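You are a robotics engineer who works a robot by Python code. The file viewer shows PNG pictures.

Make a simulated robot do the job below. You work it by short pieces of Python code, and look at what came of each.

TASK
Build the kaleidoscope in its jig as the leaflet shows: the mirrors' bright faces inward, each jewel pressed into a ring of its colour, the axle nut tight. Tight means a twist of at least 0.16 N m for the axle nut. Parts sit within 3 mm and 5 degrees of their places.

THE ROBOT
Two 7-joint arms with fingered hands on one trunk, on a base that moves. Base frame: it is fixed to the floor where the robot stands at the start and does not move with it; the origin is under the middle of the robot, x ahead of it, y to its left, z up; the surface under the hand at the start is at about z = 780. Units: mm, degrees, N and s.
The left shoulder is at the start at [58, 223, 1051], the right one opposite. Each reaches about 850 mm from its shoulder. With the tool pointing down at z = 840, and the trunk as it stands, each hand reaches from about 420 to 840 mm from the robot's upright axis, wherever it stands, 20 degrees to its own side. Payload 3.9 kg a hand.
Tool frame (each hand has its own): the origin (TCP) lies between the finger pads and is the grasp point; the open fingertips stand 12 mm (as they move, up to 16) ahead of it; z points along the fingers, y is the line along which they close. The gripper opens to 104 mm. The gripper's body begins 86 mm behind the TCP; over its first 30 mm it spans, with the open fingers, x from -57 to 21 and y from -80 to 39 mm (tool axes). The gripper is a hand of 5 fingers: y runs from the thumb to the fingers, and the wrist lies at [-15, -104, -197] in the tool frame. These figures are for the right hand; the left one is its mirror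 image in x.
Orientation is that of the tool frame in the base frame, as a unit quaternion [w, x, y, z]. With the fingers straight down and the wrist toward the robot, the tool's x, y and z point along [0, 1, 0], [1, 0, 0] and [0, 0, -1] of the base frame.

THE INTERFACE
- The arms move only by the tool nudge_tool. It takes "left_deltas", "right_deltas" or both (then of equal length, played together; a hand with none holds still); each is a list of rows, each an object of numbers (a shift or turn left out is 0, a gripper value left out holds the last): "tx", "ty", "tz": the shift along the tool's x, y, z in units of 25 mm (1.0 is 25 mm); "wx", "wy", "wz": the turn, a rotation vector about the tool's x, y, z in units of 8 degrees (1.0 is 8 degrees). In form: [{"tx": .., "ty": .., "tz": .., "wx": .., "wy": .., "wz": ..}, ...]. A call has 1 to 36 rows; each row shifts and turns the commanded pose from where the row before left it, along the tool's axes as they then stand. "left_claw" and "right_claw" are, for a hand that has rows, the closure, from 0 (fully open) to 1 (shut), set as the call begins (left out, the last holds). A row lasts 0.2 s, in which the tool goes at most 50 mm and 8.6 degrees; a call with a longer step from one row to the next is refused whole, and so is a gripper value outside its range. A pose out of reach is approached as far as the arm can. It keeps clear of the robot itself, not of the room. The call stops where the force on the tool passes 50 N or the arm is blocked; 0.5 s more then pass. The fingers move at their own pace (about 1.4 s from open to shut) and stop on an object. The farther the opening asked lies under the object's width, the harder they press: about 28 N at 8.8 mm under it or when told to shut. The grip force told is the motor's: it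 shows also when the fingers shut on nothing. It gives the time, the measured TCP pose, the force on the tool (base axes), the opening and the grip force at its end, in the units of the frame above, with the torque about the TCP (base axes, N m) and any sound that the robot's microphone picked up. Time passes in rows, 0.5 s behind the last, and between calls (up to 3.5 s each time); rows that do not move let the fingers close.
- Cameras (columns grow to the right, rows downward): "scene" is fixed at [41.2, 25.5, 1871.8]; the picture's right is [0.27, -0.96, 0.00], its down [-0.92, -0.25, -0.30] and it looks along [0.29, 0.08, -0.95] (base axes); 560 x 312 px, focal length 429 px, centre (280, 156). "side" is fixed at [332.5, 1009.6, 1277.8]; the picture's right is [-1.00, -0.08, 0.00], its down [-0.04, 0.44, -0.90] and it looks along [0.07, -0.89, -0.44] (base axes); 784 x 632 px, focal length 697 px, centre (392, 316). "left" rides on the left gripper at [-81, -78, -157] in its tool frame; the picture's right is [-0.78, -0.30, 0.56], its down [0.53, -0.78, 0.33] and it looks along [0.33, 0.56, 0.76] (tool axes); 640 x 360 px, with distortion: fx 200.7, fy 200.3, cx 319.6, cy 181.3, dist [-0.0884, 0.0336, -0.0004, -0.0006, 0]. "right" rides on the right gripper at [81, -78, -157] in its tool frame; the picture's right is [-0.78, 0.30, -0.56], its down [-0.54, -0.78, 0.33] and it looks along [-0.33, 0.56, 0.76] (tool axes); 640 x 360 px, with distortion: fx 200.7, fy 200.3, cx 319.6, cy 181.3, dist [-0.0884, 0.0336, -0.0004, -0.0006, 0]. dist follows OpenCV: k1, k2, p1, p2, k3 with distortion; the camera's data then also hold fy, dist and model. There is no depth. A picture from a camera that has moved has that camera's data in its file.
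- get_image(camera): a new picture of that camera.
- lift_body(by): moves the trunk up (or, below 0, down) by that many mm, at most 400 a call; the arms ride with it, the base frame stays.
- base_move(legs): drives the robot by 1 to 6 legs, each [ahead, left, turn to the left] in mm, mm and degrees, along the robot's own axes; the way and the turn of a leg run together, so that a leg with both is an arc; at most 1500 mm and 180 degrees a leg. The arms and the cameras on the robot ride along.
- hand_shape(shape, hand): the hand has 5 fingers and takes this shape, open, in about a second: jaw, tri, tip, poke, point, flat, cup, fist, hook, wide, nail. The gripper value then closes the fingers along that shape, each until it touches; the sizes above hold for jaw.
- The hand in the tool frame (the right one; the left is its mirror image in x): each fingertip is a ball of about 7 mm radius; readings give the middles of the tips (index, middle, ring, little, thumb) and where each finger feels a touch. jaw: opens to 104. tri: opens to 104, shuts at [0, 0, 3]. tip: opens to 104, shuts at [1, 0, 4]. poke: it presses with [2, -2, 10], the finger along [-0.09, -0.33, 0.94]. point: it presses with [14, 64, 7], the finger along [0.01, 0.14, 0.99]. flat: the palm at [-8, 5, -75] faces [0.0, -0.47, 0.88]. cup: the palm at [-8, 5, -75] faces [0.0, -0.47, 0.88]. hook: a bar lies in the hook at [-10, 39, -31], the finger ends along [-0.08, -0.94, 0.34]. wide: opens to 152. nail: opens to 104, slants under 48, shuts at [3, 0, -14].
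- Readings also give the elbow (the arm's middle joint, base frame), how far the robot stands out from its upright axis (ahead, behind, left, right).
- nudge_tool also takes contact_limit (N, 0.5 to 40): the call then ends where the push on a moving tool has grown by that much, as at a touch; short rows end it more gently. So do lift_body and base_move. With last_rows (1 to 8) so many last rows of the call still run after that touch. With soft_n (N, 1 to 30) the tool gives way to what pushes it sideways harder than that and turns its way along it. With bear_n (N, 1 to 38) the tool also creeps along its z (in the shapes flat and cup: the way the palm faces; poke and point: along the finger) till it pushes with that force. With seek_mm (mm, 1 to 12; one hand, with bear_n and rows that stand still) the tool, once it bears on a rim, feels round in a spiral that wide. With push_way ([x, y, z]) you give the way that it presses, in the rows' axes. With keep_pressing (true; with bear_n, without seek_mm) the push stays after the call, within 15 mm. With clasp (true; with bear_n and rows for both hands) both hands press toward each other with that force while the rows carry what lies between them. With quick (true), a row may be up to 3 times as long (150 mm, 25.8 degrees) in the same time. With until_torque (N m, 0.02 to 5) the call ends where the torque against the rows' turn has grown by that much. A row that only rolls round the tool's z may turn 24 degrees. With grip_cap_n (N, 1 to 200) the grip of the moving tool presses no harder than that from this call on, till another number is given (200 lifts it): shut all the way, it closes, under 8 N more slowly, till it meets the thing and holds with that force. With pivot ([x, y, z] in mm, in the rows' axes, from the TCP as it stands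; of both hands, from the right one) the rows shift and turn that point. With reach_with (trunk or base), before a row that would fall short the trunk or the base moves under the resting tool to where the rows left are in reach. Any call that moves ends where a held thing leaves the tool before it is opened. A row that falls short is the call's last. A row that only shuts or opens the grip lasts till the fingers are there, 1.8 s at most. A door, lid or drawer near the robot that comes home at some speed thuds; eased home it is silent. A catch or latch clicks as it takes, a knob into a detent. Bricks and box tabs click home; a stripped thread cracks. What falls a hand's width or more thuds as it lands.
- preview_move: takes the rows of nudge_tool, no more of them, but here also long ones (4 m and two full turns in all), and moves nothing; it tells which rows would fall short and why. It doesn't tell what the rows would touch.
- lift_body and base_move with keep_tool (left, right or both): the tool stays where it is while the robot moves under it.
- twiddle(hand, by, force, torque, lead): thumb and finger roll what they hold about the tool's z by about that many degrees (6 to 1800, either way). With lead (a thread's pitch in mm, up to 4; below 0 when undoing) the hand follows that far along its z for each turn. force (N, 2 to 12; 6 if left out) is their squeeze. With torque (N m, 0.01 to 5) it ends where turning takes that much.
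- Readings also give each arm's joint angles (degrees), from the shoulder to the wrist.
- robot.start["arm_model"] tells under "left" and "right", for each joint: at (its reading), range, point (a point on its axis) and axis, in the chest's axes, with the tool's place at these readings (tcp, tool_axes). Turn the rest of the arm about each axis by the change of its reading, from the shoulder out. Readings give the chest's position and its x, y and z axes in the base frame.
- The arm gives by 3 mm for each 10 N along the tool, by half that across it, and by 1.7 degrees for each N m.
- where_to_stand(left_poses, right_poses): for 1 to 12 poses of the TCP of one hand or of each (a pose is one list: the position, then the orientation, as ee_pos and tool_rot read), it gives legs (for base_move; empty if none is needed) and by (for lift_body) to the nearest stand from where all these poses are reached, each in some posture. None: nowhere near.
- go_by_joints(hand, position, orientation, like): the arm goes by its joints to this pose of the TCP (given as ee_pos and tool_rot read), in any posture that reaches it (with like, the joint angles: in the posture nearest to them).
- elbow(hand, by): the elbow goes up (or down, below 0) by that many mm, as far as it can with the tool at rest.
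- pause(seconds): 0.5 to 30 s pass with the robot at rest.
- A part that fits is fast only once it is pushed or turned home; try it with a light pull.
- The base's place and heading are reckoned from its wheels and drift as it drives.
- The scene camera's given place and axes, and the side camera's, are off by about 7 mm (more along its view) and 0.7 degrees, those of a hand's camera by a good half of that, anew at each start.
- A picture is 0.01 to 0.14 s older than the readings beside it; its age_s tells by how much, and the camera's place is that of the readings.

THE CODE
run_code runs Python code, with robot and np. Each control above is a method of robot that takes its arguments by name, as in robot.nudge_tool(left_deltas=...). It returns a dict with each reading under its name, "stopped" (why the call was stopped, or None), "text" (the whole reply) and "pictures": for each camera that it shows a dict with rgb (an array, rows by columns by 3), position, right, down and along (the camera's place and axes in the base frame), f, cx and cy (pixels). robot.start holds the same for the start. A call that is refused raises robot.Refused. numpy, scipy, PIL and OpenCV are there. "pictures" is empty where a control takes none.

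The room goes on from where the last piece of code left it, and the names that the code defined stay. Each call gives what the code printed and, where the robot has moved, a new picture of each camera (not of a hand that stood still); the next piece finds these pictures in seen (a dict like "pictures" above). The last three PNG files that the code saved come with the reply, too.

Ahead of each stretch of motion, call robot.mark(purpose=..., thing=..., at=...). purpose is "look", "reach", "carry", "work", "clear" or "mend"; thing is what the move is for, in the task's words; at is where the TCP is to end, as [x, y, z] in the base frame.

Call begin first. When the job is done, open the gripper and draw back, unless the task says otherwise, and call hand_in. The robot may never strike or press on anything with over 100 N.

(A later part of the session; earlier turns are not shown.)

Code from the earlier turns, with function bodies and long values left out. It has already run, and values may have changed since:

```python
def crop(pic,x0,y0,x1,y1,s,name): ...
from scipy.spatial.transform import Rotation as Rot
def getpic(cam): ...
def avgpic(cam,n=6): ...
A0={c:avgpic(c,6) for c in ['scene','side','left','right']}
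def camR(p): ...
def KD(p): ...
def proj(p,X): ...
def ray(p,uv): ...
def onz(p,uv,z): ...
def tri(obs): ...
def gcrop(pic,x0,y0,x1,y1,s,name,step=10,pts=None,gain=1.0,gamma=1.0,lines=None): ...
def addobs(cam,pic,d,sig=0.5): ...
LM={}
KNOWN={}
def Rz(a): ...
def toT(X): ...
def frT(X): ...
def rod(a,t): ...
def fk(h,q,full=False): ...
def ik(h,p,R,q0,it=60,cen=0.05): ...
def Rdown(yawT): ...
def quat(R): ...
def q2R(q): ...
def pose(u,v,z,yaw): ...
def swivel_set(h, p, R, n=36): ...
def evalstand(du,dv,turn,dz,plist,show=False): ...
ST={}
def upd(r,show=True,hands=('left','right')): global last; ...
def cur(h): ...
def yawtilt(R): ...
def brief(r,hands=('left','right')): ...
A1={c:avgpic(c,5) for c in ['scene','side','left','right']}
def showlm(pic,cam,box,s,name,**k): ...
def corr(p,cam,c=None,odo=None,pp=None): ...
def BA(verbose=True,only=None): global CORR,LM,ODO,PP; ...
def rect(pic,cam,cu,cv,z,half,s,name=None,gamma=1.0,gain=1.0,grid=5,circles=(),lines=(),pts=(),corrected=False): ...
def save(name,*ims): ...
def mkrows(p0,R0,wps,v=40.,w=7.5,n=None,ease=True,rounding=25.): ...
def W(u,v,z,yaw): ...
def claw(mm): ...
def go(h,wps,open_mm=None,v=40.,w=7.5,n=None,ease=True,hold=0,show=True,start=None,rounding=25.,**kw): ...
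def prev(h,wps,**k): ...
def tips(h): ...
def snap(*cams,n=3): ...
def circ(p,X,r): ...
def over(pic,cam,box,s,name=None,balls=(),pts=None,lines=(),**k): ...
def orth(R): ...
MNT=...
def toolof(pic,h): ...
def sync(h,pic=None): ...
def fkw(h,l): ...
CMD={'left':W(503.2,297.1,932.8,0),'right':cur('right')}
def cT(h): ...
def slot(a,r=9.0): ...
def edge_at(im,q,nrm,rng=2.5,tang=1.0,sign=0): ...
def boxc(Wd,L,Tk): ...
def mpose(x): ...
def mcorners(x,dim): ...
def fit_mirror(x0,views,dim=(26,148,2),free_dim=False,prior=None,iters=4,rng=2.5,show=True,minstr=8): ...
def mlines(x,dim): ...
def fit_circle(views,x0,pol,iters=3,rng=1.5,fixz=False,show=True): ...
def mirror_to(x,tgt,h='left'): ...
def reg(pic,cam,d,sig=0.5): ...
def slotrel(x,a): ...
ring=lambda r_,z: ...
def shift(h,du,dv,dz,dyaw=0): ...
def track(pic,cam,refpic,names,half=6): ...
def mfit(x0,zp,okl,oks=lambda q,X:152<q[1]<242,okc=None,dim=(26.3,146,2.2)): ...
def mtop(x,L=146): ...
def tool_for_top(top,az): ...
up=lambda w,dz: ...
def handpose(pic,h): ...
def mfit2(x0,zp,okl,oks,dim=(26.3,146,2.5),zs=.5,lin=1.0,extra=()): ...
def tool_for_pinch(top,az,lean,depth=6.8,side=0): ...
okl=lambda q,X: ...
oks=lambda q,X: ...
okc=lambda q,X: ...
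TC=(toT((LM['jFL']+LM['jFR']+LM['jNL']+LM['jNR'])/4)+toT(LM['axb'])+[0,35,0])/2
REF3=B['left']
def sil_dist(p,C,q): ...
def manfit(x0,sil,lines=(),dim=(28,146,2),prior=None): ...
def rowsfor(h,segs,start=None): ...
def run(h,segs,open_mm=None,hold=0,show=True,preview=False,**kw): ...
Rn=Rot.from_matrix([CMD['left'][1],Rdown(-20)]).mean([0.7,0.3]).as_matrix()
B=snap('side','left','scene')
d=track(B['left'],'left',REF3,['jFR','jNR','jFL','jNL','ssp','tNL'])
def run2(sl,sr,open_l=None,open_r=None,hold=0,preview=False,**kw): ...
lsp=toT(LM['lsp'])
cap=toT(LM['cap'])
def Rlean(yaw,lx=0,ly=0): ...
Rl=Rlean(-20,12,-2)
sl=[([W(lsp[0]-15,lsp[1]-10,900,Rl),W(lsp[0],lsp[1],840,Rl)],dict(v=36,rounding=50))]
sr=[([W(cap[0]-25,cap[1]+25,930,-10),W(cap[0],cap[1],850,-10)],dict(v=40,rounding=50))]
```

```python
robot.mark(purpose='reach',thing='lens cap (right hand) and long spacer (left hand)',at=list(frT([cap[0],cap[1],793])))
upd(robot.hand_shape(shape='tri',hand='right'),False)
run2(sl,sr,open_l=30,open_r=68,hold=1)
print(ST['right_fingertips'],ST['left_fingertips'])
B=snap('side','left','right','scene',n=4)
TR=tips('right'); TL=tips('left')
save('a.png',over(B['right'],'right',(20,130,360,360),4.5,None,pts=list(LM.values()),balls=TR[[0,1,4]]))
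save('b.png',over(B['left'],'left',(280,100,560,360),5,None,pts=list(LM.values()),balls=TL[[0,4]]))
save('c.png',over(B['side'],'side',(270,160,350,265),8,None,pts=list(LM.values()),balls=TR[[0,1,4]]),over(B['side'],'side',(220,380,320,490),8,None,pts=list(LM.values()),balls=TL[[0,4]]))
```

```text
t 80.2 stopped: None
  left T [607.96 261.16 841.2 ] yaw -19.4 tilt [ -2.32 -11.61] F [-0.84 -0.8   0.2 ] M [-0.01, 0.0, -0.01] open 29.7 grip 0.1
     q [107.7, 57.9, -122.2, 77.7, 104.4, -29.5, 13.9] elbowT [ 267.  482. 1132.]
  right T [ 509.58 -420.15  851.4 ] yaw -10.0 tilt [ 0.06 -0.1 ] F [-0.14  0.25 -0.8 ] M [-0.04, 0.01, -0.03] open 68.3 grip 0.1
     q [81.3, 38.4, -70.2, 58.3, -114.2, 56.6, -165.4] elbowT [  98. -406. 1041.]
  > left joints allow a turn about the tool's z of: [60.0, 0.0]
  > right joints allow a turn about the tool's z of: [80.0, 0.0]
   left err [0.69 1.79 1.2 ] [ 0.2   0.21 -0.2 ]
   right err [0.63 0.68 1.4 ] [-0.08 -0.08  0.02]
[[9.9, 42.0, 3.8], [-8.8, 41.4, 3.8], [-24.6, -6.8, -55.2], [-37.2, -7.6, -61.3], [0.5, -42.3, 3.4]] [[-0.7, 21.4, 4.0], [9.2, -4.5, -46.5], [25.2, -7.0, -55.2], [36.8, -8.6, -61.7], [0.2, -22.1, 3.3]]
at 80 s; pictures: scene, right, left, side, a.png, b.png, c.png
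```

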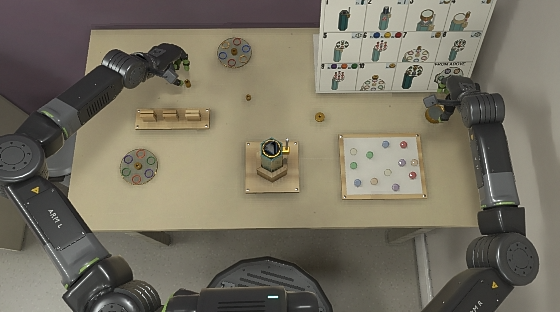

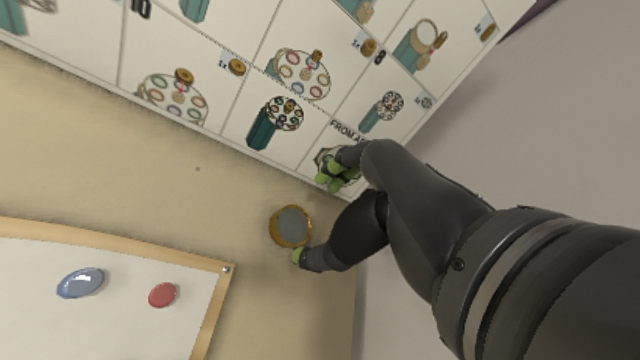

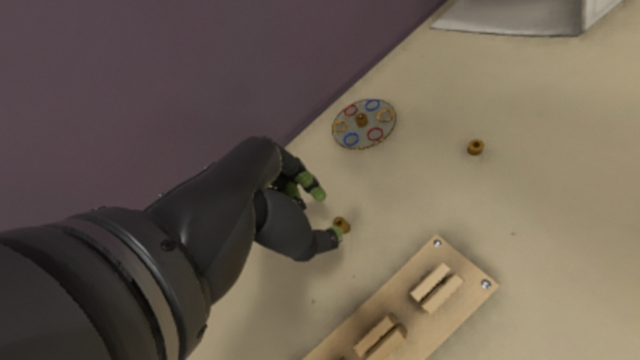

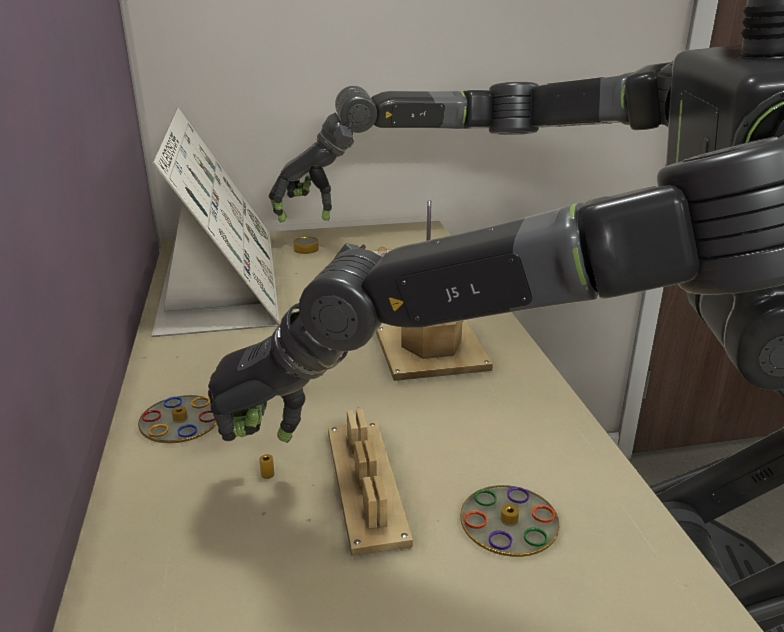

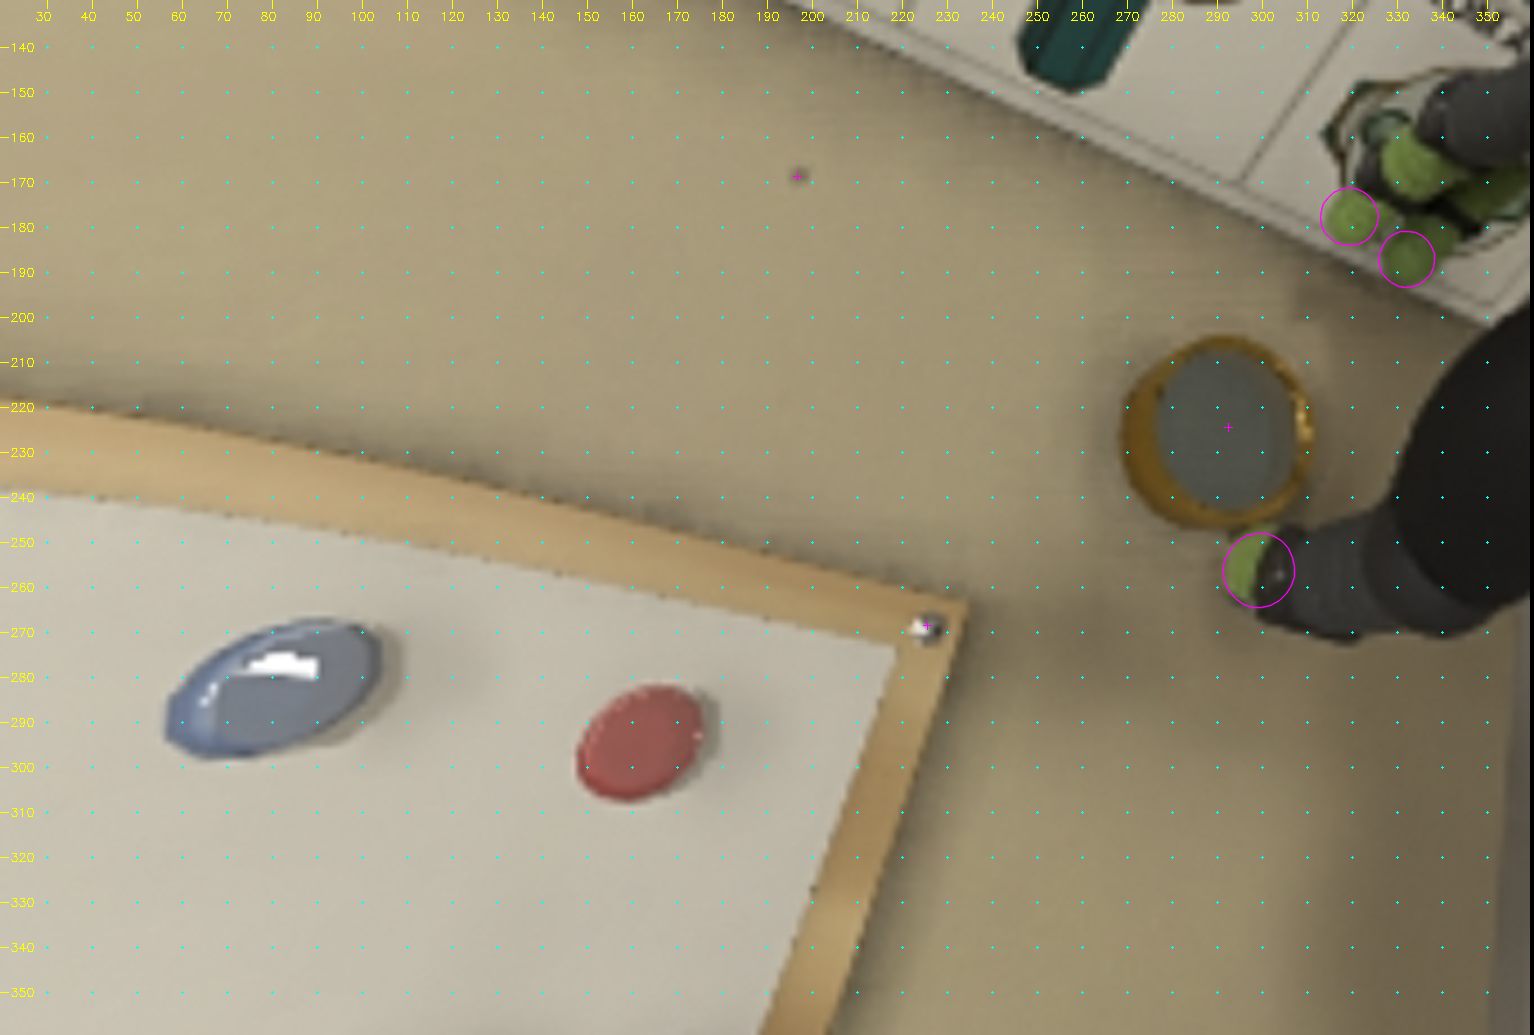

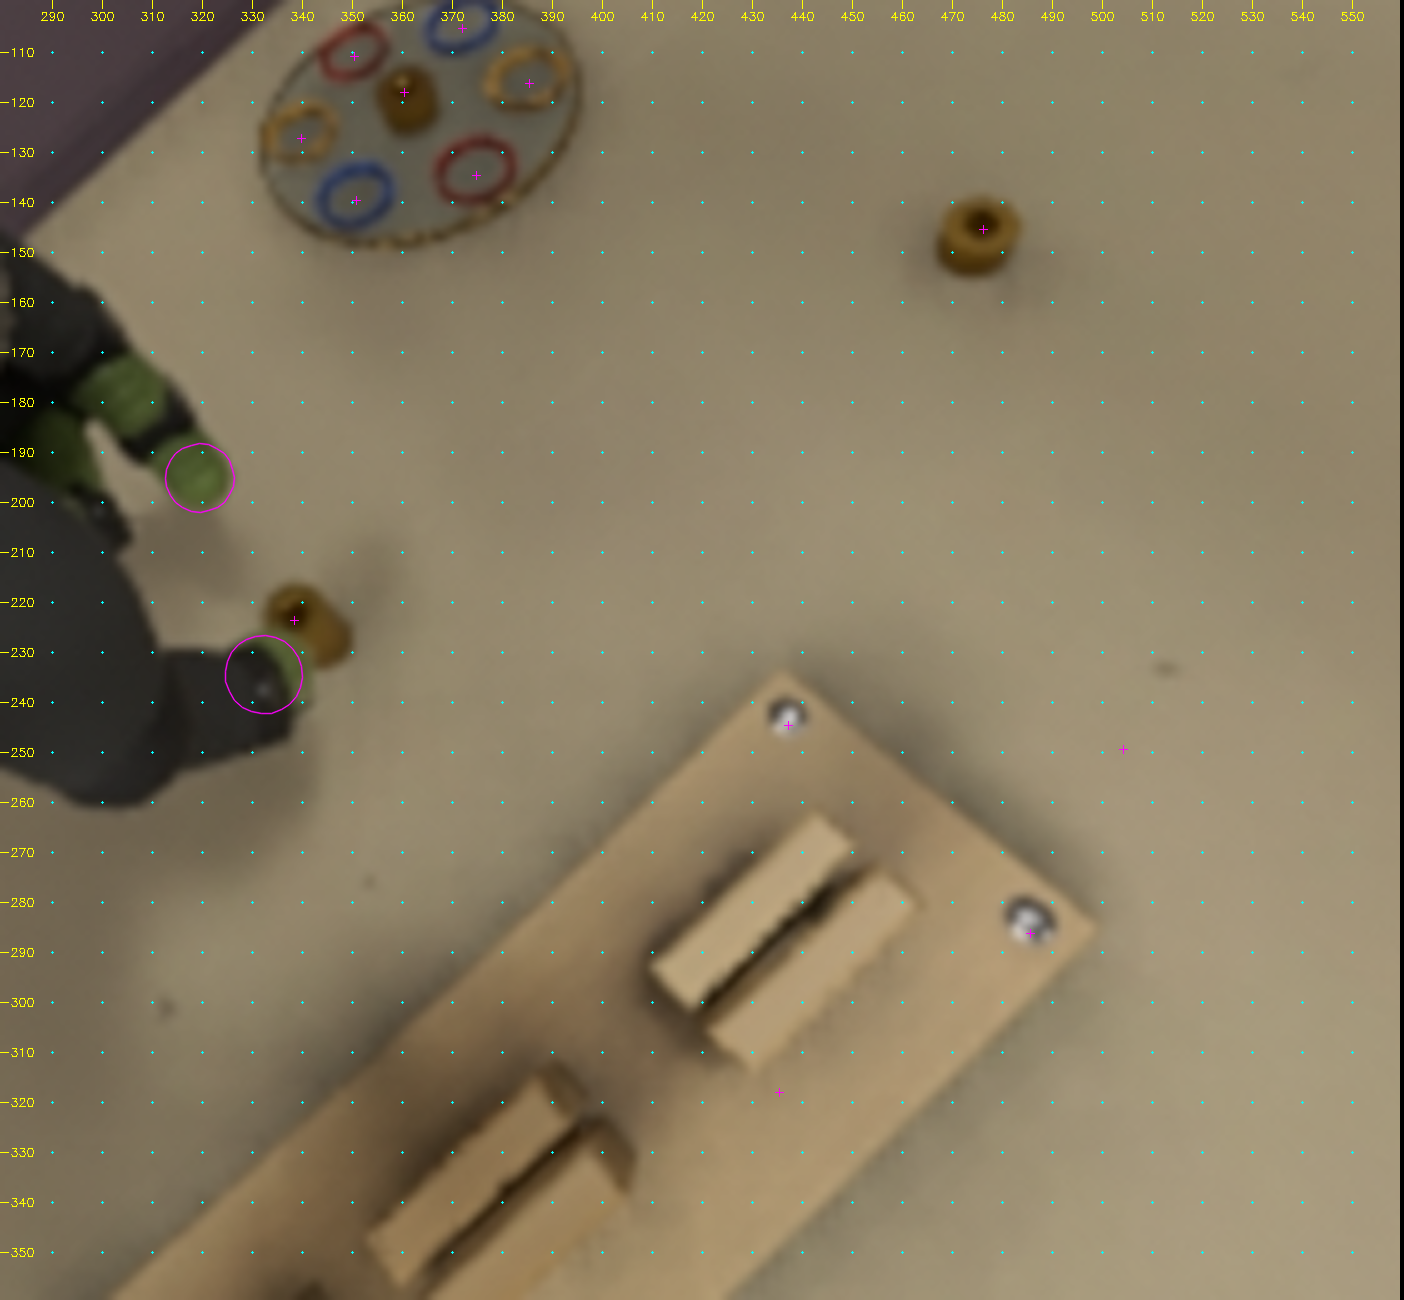

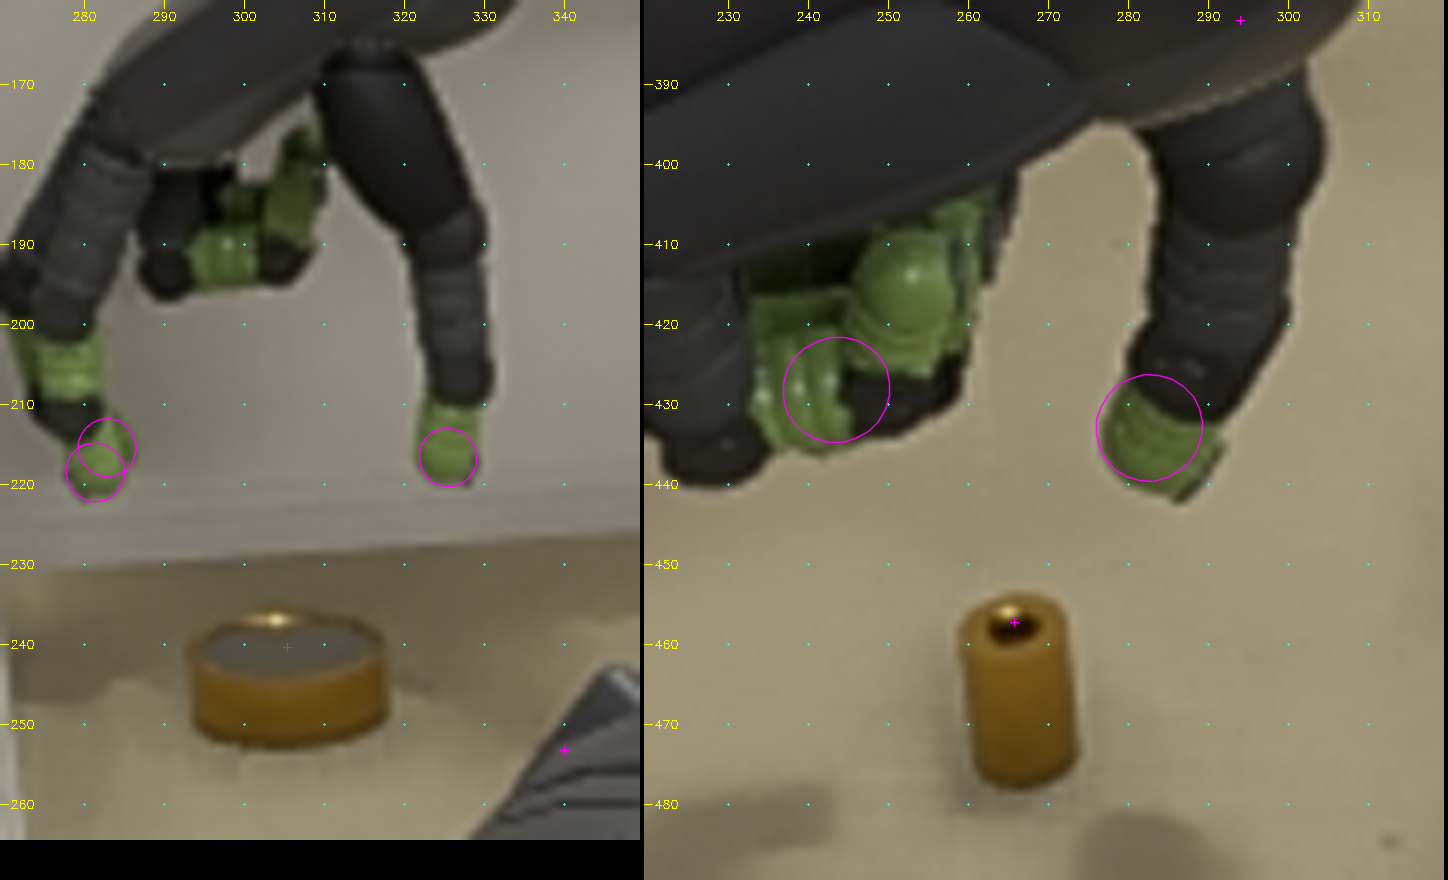

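```python
pR,RR=toolof(B['right'],'right'); pR=(pR+cur('right')[0])/2; TR=pR+np.array(ST['right_fingertips'])@RR.T
KNOWN['ri2']=(TR[0],[.6]*3); KNOWN['rm2']=(TR[1],[.6]*3); KNOWN['rt2']=(TR[4],[.6]*3)
addobs('right',B['right'],dict(ri2=(319.6,178),rm2=(332,187.4),rt2=(299.2,255.5)),0.7)
addobs('side',A0['side'],dict(ri2=(281.3,218.4),rt2=(325.6,216.5)),0.5)
addobs('right',B['right'],dict(speck=(197,168.4),tFR=(225.8,269),cap=(293.2,224.6)),0.5)
addobs('left',B['left'],dict(hub1=(360,117.3),d1RF=(350,110),d1BR=(371.7,104.6),d1YN=(385,115.2),d1RN=(374.5,133.7),d1BL=(350.4,138.7),d1YF=(339.2,126.4),ssp=(475.8,144),lsp=(338.3,222.4),rFR=(437,243),rNR=(485.6,283.8)),0.45)
BA(only=['axle','axb','cap','lsp','ssp','hub1','hub2','nut','speck','tFL','tFR','d1RF','d1RN'])
TC=(toT((LM['jFL']+LM['jFR']+LM['jNL']+LM['jNR'])/4)+toT(LM['axb'])+[0,35,0])/2; print(TC)
cap=toT(LM['cap']); lsp=toT(LM['lsp'])
save('a.png',gcrop(B['right'],120,0,520,190,4,None,step=0))
save('b.png',rect(B['right'],'right',cap[0],cap[1],cap[2],34,10,gamma=.8,circles=[(cap[0],cap[1],24.5)]),rect(B['left'],'left',lsp[0],lsp[1],lsp[2],17,20,gamma=.7,circles=[(lsp[0],lsp[1],7),(lsp[0],lsp[1],2.8)]))
save('c.png',gcrop(B['right'],50,255,190,315,9,None,gamma=1.2),gcrop(A1['side'],350,245,412,292,11,None,gamma=1.3,step=5))
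Bcap=B
```

```text
scene [-1.12  1.97  1.71  0.    0.58  0.56] [2.32 2.23 1.49 0.11 0.11 0.1 ]
side [ 1.12  0.05 -1.91 -0.19  0.32  0.09] [1.71 1.08 1.81 0.06 0.09 0.1 ]
left [-1.56  5.94 -0.74 -0.25 -0.13  0.11] [0.71 0.7  0.65 0.09 0.09 0.08]
right [ 1.46  2.7  -6.42  0.29 -0.11  0.03] [0.96 0.99 1.03 0.14 0.14 0.11]
odo [ 0.66  0.46 -0.06]
axle [363.56  -9.09 995.26] [0.47 0.56 0.74]
axb [363.64  -9.13 931.04] [0.45 0.54 0.71]
cap [ 508.27 -421.86  798.5 ] [0.8  0.87 1.2 ]
lsp [607.36 258.99 801.55] [0.59 0.66 0.79]
ssp [565.83  89.84 789.68] [0.54 0.58 0.76]
hub1 [709.92 131.87 792.42] [0.7  0.66 0.83]
hub2 [369.66 377.84 791.8 ] [0.7  0.84 0.9 ]
nut [ 502.47 -105.43  793.22] [0.56 0.6  0.84]
speck [ 536.61 -302.41  780.93] [0.69 0.69 0.99]
tFL [ 446.11 -160.59  787.94] [0.56 0.62 0.81]
tFR [ 446.41 -366.75  788.03] [0.64 0.7  0.82]
d1RF [744.76 124.49 783.58] [0.73 0.69 0.74]
d1RN [675.85 138.51 783.59] [0.64 0.64 0.73]
cost 49.71098072084022 [('left', 't1', array([-1.4, -0.2]))]
[363.52  25.78 861.1 ]
at 80 s; pictures: a.png, b.png, c.png
```

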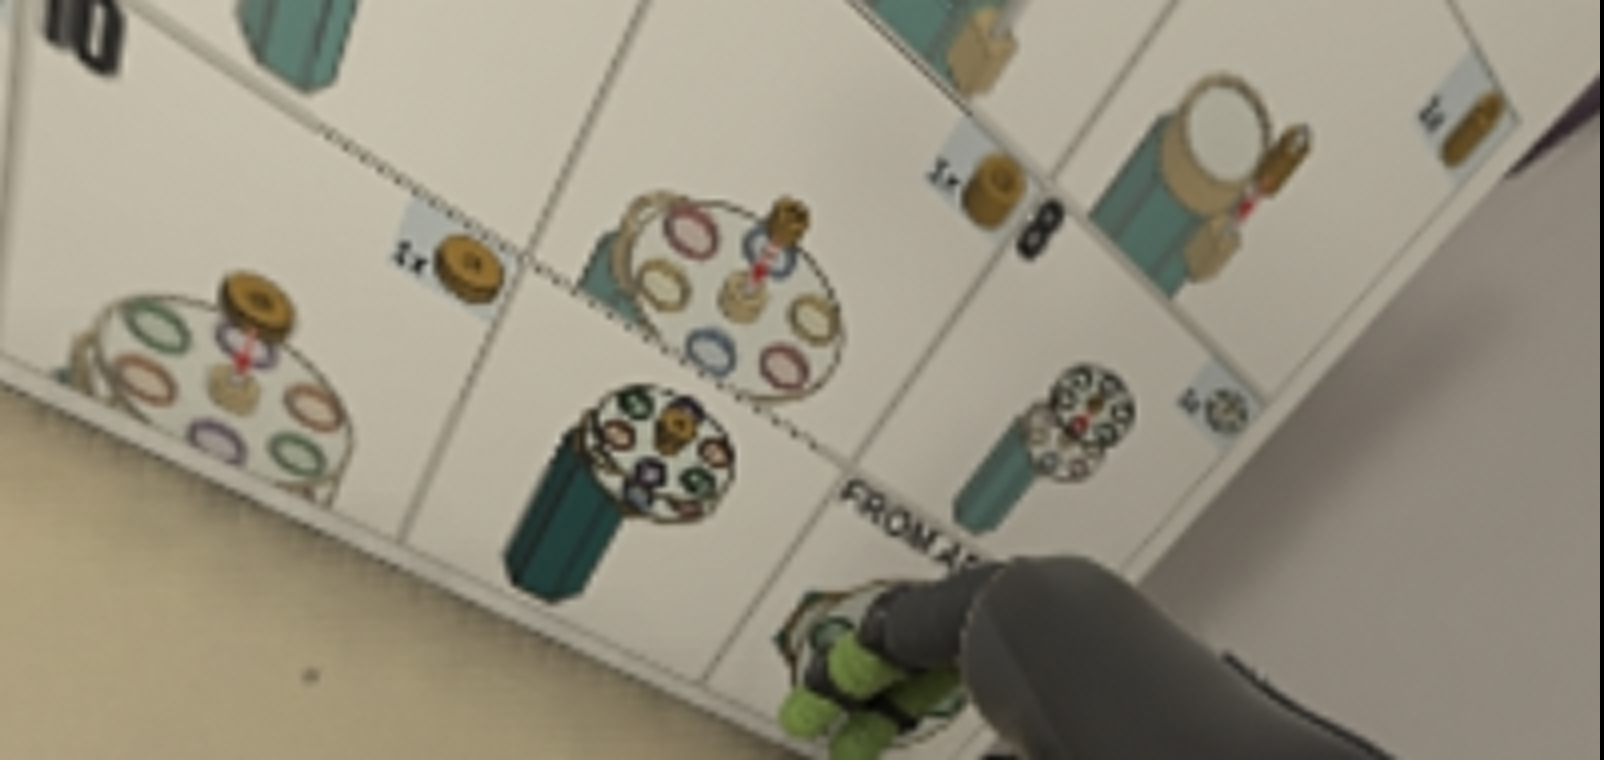

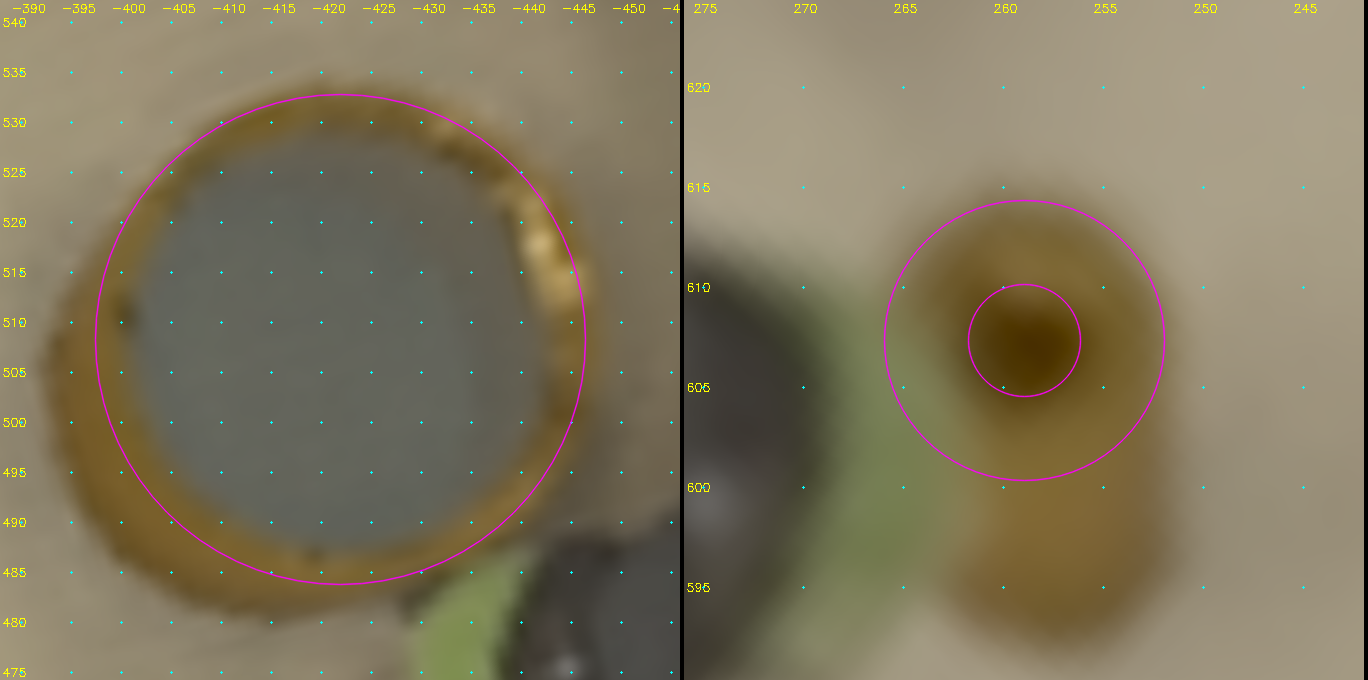

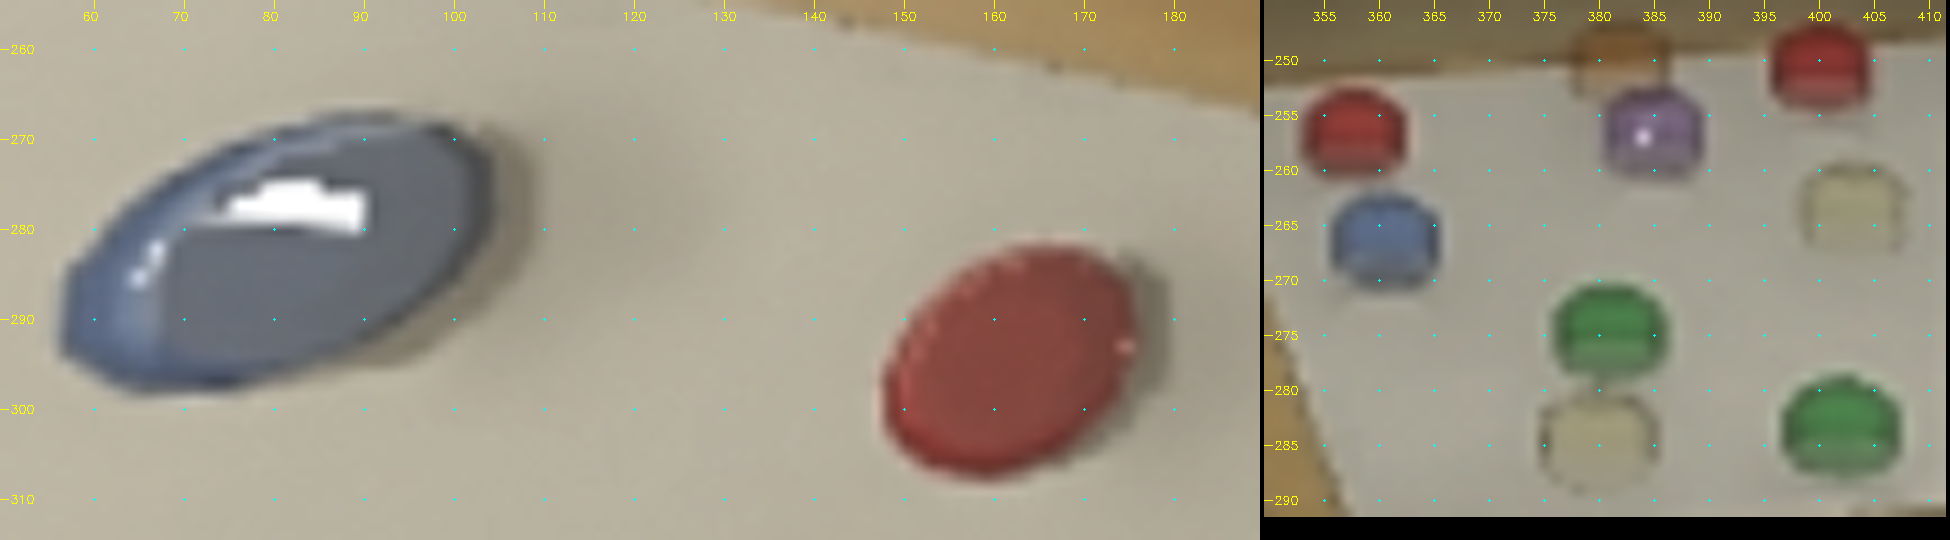

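```python
OFF={'left':frT([0.8,0.9,0.7]),'right':frT([0.5,0.5,1.0])}
def at(h,pt,R,local=(0,0,3.7)):
    """commanded pose that puts the tool-frame point `local` at table point pt"""
    return (frT(pt)-R@np.array(local,float)-OFF[h],R)
gl=at('left',[lsp[0],lsp[1],795.5],Rl,(-0.7,-0.3,3.7)); gr=at('right',[cap[0],cap[1],792],Rdown(-10),(0.3,0.3,3.7))
run2([([up(gl,14),gl],dict(n=5))],[([up(gr,18),gr],dict(n=5))],open_l=27,hold=1)
B=snap('side','left','right'); TR=tips('right'); TL=tips('left')
print(toT(toolof(B['left'],'left')[0]),toT(toolof(B['right'],'right')[0]))
save('a.png',over(B['right'],'right',(275,160,365,260),8,None,pts=[LM['cap']],balls=TR[[0,1,4]]),over(B['left'],'left',(290,175,370,255),9,None,pts=[LM['lsp']],balls=TL[[0,4]]))
```

```text
t 81.7 stopped: None
  left T [607.86 262.33 800.3 ] yaw -19.4 tilt [ -2.32 -11.61] F [ 0.96  0.46 -0.9 ] M [0.02, 0.0, 0.02] open 27.2 grip 0.0
     q [101.2, 56.2, -121.7, 74.8, 105.6, -24.4, 11.6] elbowT [ 272.  473. 1114.]
  right T [ 507.14 -421.45  795.6 ] yaw -10.0 tilt [ 0.03 -0.25] F [ 0.55  0.47 -0.9 ] M [-0.02, 0.01, 0.01] open 68.3 grip 0.1
     q [76.2, 36.7, -71.2, 54.4, -114.8, 49.9, -166.6] elbowT [  98. -403. 1019.]
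  > left joints allow a turn about the tool's z of: [0.0, 0.0]
  > right joints allow a turn about the tool's z of: [80.0, 0.0]
   left err [0.64 2.93 2.02] [ 0.2   0.21 -0.2 ]
   right err [-0.28  1.15  0.9 ] [-0.07 -0.25  0.02]
[607.03 261.19 798.45] [ 507.91 -422.91  796.11]
at 82 s; pictures: scene, right, left, side, a.png
```

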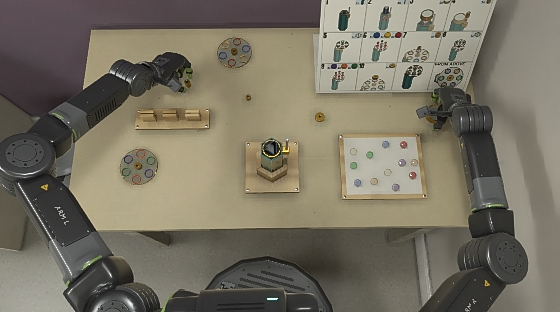

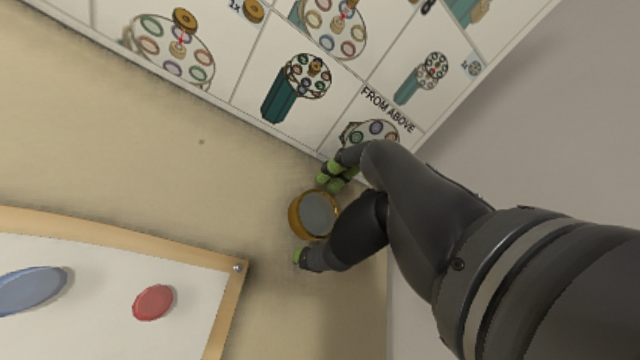

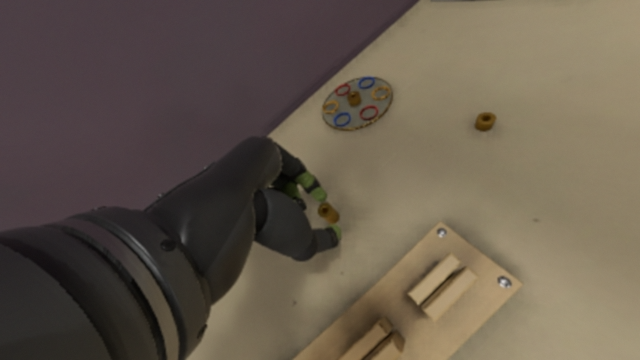

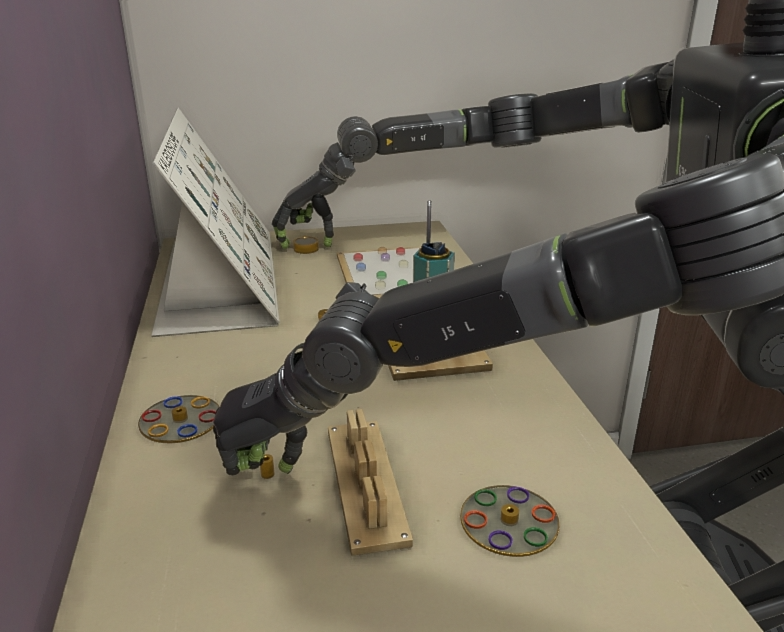

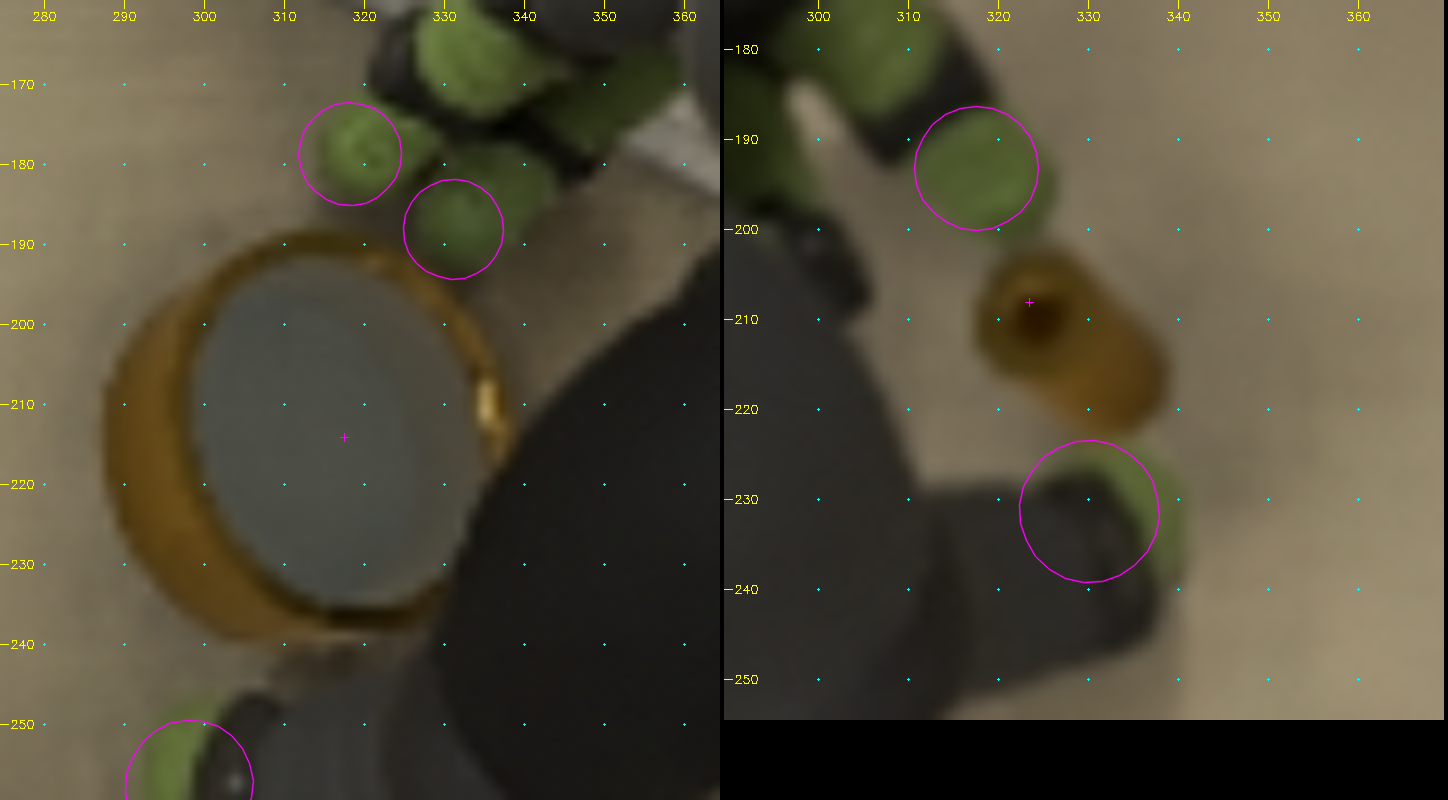

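```python
def best(h,pic=None):
    pic=pic or B[h]; p1,R1=toolof(pic,h); p2,R2=cur(h); p3=CMD[h][0]+OFF[h]
    return (p1+p2+0.5*p3)/2.5,Rot.from_matrix([R1,R2]).mean().as_matrix()
def bestcam(h,pic=None):
    pic=pic or B[h]; p,R=best(h,pic); q=dict(pic); q['position']=p+R@MNT[h][0]; q['right'],q['down'],q['along']=(R@MNT[h][1]).T
    return corr(q,h,pp=np.zeros(6))
def intool(h,uv,z):
    p,R=best(h); X=onz(bestcam(h),uv,z)[0]; return R.T@(X-p),toT(X)
print(intool('left',(324.3,209.3),801.5),intool('right',(317.3,213.6),798.5))
lt,_=intool('left',(324.3,209.3),801.5); p,R=best('left'); e=toT(p+R@lt-[0,0,6])-toT(p+R@np.array([-0.7,-0.3,3.7])); print(e)
run2([([shift('left',e[0],e[1],0)],dict(n=1))],[([shift('right',0,0,0)],dict(n=1))],open_l=0,open_r=0,hold=5,grip_cap_n=12)
print(ST['left_fingertips'],ST['right_fingertips'])
B=snap('side','left','right')
save('a.png',gcrop(B['right'],275,160,365,260,8,None,gamma=.8),gcrop(B['left'],290,175,370,255,9,None,gamma=.8))
```

```text
(array([-2.55,  0.11, -1.71]), array([606.89, 259.43, 801.5 ])) (array([ 1.78,  0.43, -2.68]), array([ 508.34, -420.47,  798.5 ]))
[-0.01 -0.74 -0.31]
t 84.2 stopped: None
  left T [607.99 261.67 799.2 ] yaw -19.4 tilt [ -2.32 -11.61] F [-0.07  0.12  0.2 ] M [0.02, -0.03, 0.0] open 8.1 grip 11.7
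     q [101.2, 56.1, -121.7, 74.8, 105.5, -24.4, 11.8] elbowT [ 272.  473. 1114.]
  right T [ 507.21 -421.58  795.7 ] yaw -10.0 tilt [ 0.03 -0.25] F [ 0.24 -0.27  0.1 ] M [-0.01, 0.01, -0.03] open 41.7 grip 12.5
     q [76.2, 36.7, -71.2, 54.4, -114.8, 49.9, -166.6] elbowT [  98. -403. 1019.]
  > left_mean force: [0.01, -0.01, 0.0]
  > left_touch: [[-0.7, 6.3, 3.4], -, -, -, [-0.6, -9.1, 3.5]]
  > right_mean force: [0.17, -0.26, 0.2]
  > right_touch: [[7.3, 23.6, 4.8], [-8.5, 22.2, 3.9], -, -, [0.1, -26.2, 2.9]]
  > left joints allow a turn about the tool's z of: [0.0, 0.0]
  > right joints allow a turn about the tool's z of: [80.0, 0.0]
   left err [0.79 3.01 0.92] [ 0.2   0.21 -0.2 ]
   right err [-0.21  1.03  1.  ] [-0.07 -0.25  0.02]
[[-0.8, 10.2, 3.8], [8.2, -2.0, -59.1], [25.2, -5.5, -64.4], [36.5, -6.2, -69.4], [-1.1, -14.2, 3.6]] [[9.1, 26.8, 4.4], [-8.7, 27.1, 4.4], [-25.2, -5.9, -63.3], [-37.2, -6.1, -69.2], [1.4, -30.6, 3.5]]
at 84 s; pictures: scene, right, left, side, a.png
```

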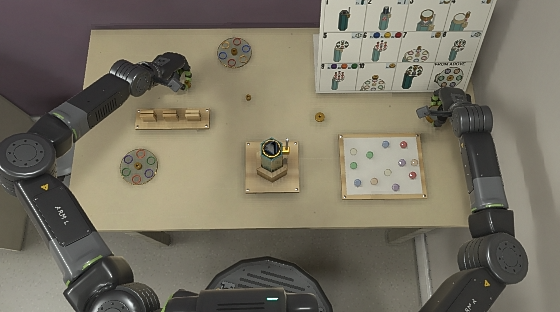

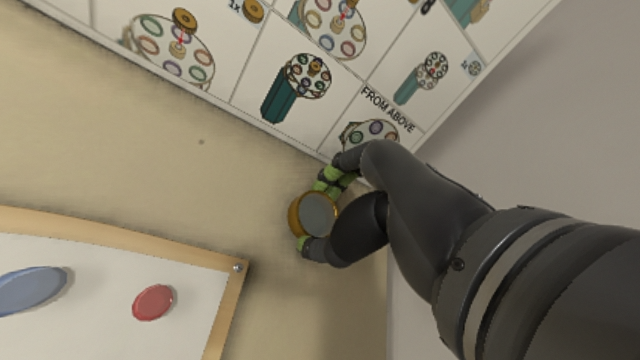

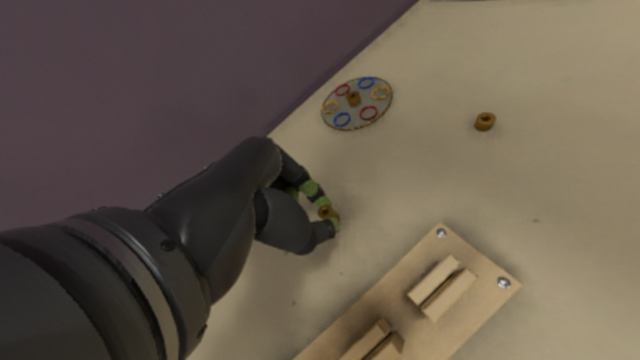

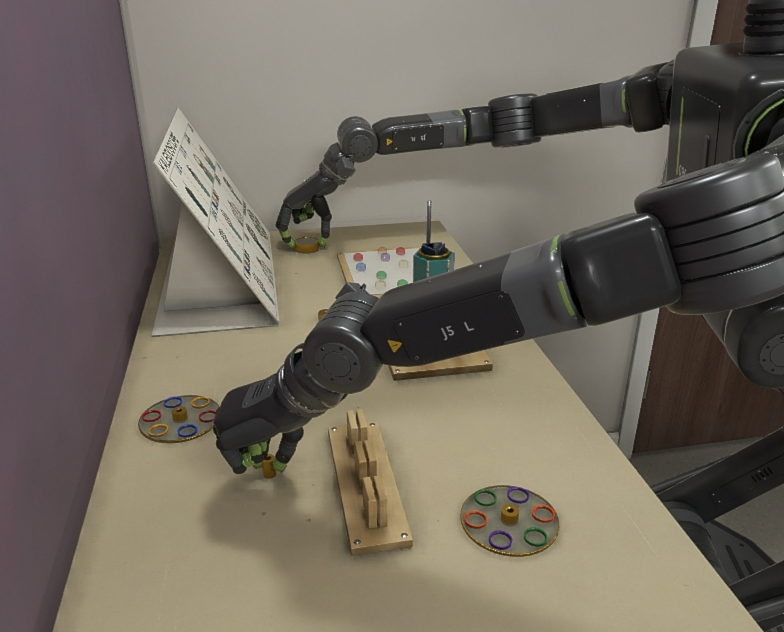

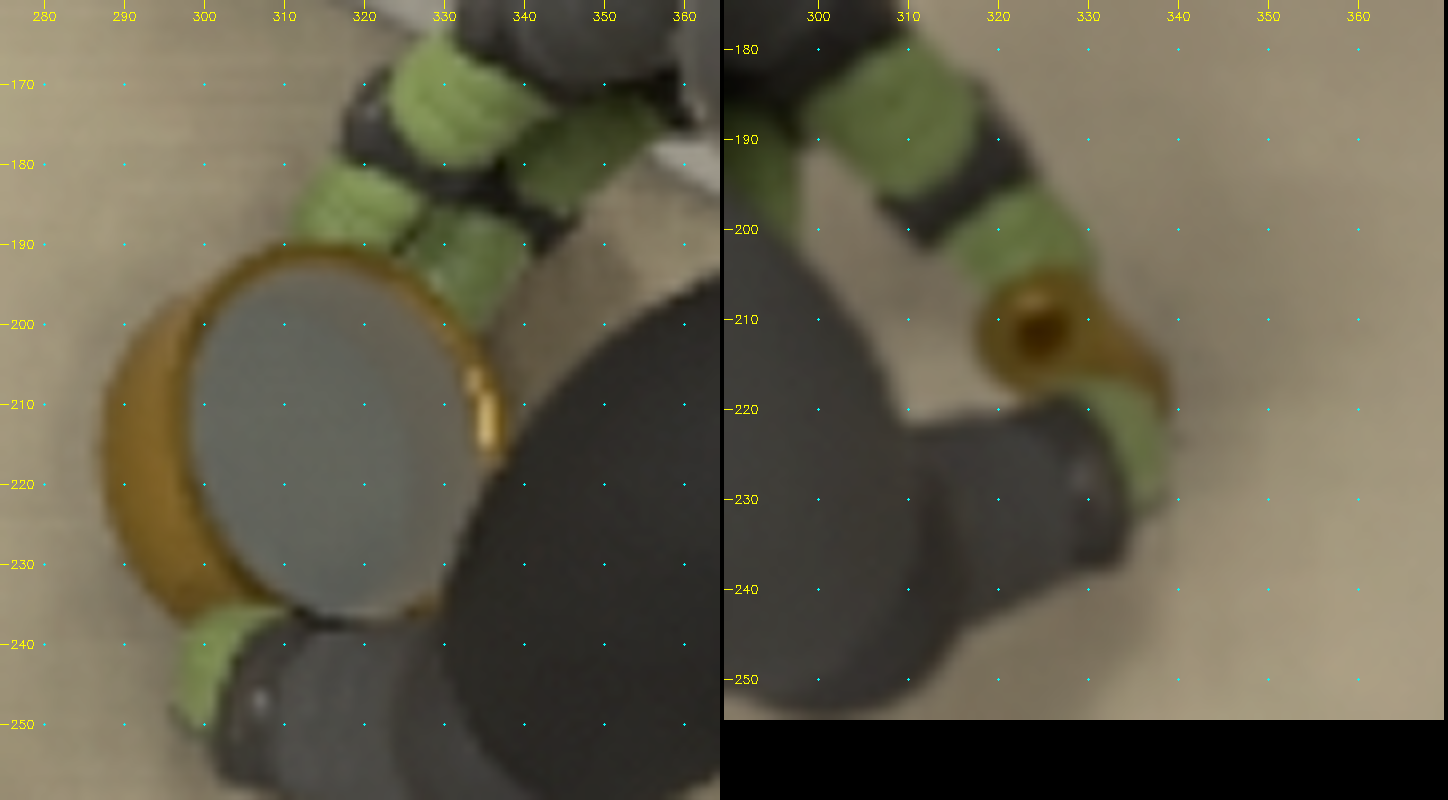

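```python
cl,ctop=intool('right',(317.1,214.6),798.5); print(cl,ctop); CAPL=cl
Rr=Rdown(45); t=at('right',[TC[0],TC[1],956+17.5],Rr,CAPL); print(toT(t[0]))
c=CMD['right']; cL=CMD['left']
sr=[([up(c,10)],dict(n=1)),([(c[0]+frT([-8,5,70]),c[1]),W(430,-150,1030,25),up(t,62),up(t,20)],dict(v=38,rounding=45)),([t],dict(n=2))]
sl=[([up(cL,10)],dict(n=1)),([up(cL,70),W(505,195,985,Rlean(-42,12,-2))],dict(v=22,rounding=45))]
run2(sl,sr,preview=True)
robot.mark(purpose='carry',thing='lens cap',at=list(t[0]-[0,0,25]))
run2(sl,sr,hold=1)
B=snap('side','left','right','scene')
def cring(c,r_,z): 
    a=np.linspace(0,6.284,49); return frT(np.c_[c[0]+r_*np.cos(a),c[1]+r_*np.sin(a),np.full(49,z)])
Ls=[cring(TC,24.7,956),cring(TC,24.7,973.5),cring(TC,21.2,935)]
save('a.png',over(B['right'],'right',(230,160,360,290),7,None,lines=Ls,pts=list(LM.values()),gamma=.7),over(B['side'],'side',(400,190,470,275),9,None,lines=Ls,gamma=.7))
q=proj(corr(B['left'],'left'),frT([TC[0],TC[1],950]))[0]
save('b.png',over(B['left'],'left',(q[0]-60,q[1]-60,q[0]+60,q[1]+60),9,None,lines=Ls,pts=list(LM.values()),gamma=.7))
```

```text
[ 1.61 -0.59 -2.65] [ 507.34 -420.57  798.5 ]
[364.57  24.55 969.85]
21 every row is in reach
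left fingertips at the last pose, as now bent (base frame): [[444.0, 318.0, 982.0], [441.0, 344.0, 1042.0], [445.0, 362.0, 1044.0], [451.0, 373.0, 1046.0], [422.0, 329.0, 982.0]]
right fingertips at the last pose, as now bent (base frame): [[350.0, 149.0, 967.0], [365.0, 141.0, 967.0], [363.0, 104.0, 1035.0], [373.0, 98.0, 1040.0], [328.0, 95.0, 968.0]]
t 89.0 stopped: None
  left T [505.54 196.93 986.  ] yaw -41.3 tilt [-6.6 -9.8] F [-0.49 -0.28  0.2 ] M [0.02, -0.02, 0.0] open 8.2 grip 11.8
     q [123.6, 64.0, -114.2, 96.5, 110.6, -50.4, 4.5] elbowT [ 232.  510. 1169.]
  right T [363.54  25.15 970.5 ] yaw 45.0 tilt [ 0.1  -0.06] F [ 0.04 -0.22  0.3 ] M [-0.02, 0.01, 0.0] open 41.6 grip 12.0
     q [90.4, 18.5, -71.8, 104.3, -106.2, 73.2, -155.7] elbowT [ 176. -324. 1079.]
  > left_touch: [[-1.2, 5.0, 3.9], -, -, -, [-1.1, -8.9, 3.8]]
  > right_touch: [[8.7, 22.2, 4.3], [-8.3, 22.8, 4.4], -, -, [-0.4, -26.1, 3.0]]
  > left joints allow a turn about the tool's z of: [100.0, -170.0]
  > right joints allow a turn about the tool's z of: [160.0, -10.0]
   left err [0.54 1.93 1.  ] [ 0.34  0.21 -0.33]
   right err [-1.03  0.6   0.65] [-0.03 -0.11 -0.  ]
at 89 s; pictures: scene, right, left, side, a.png, b.png
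```

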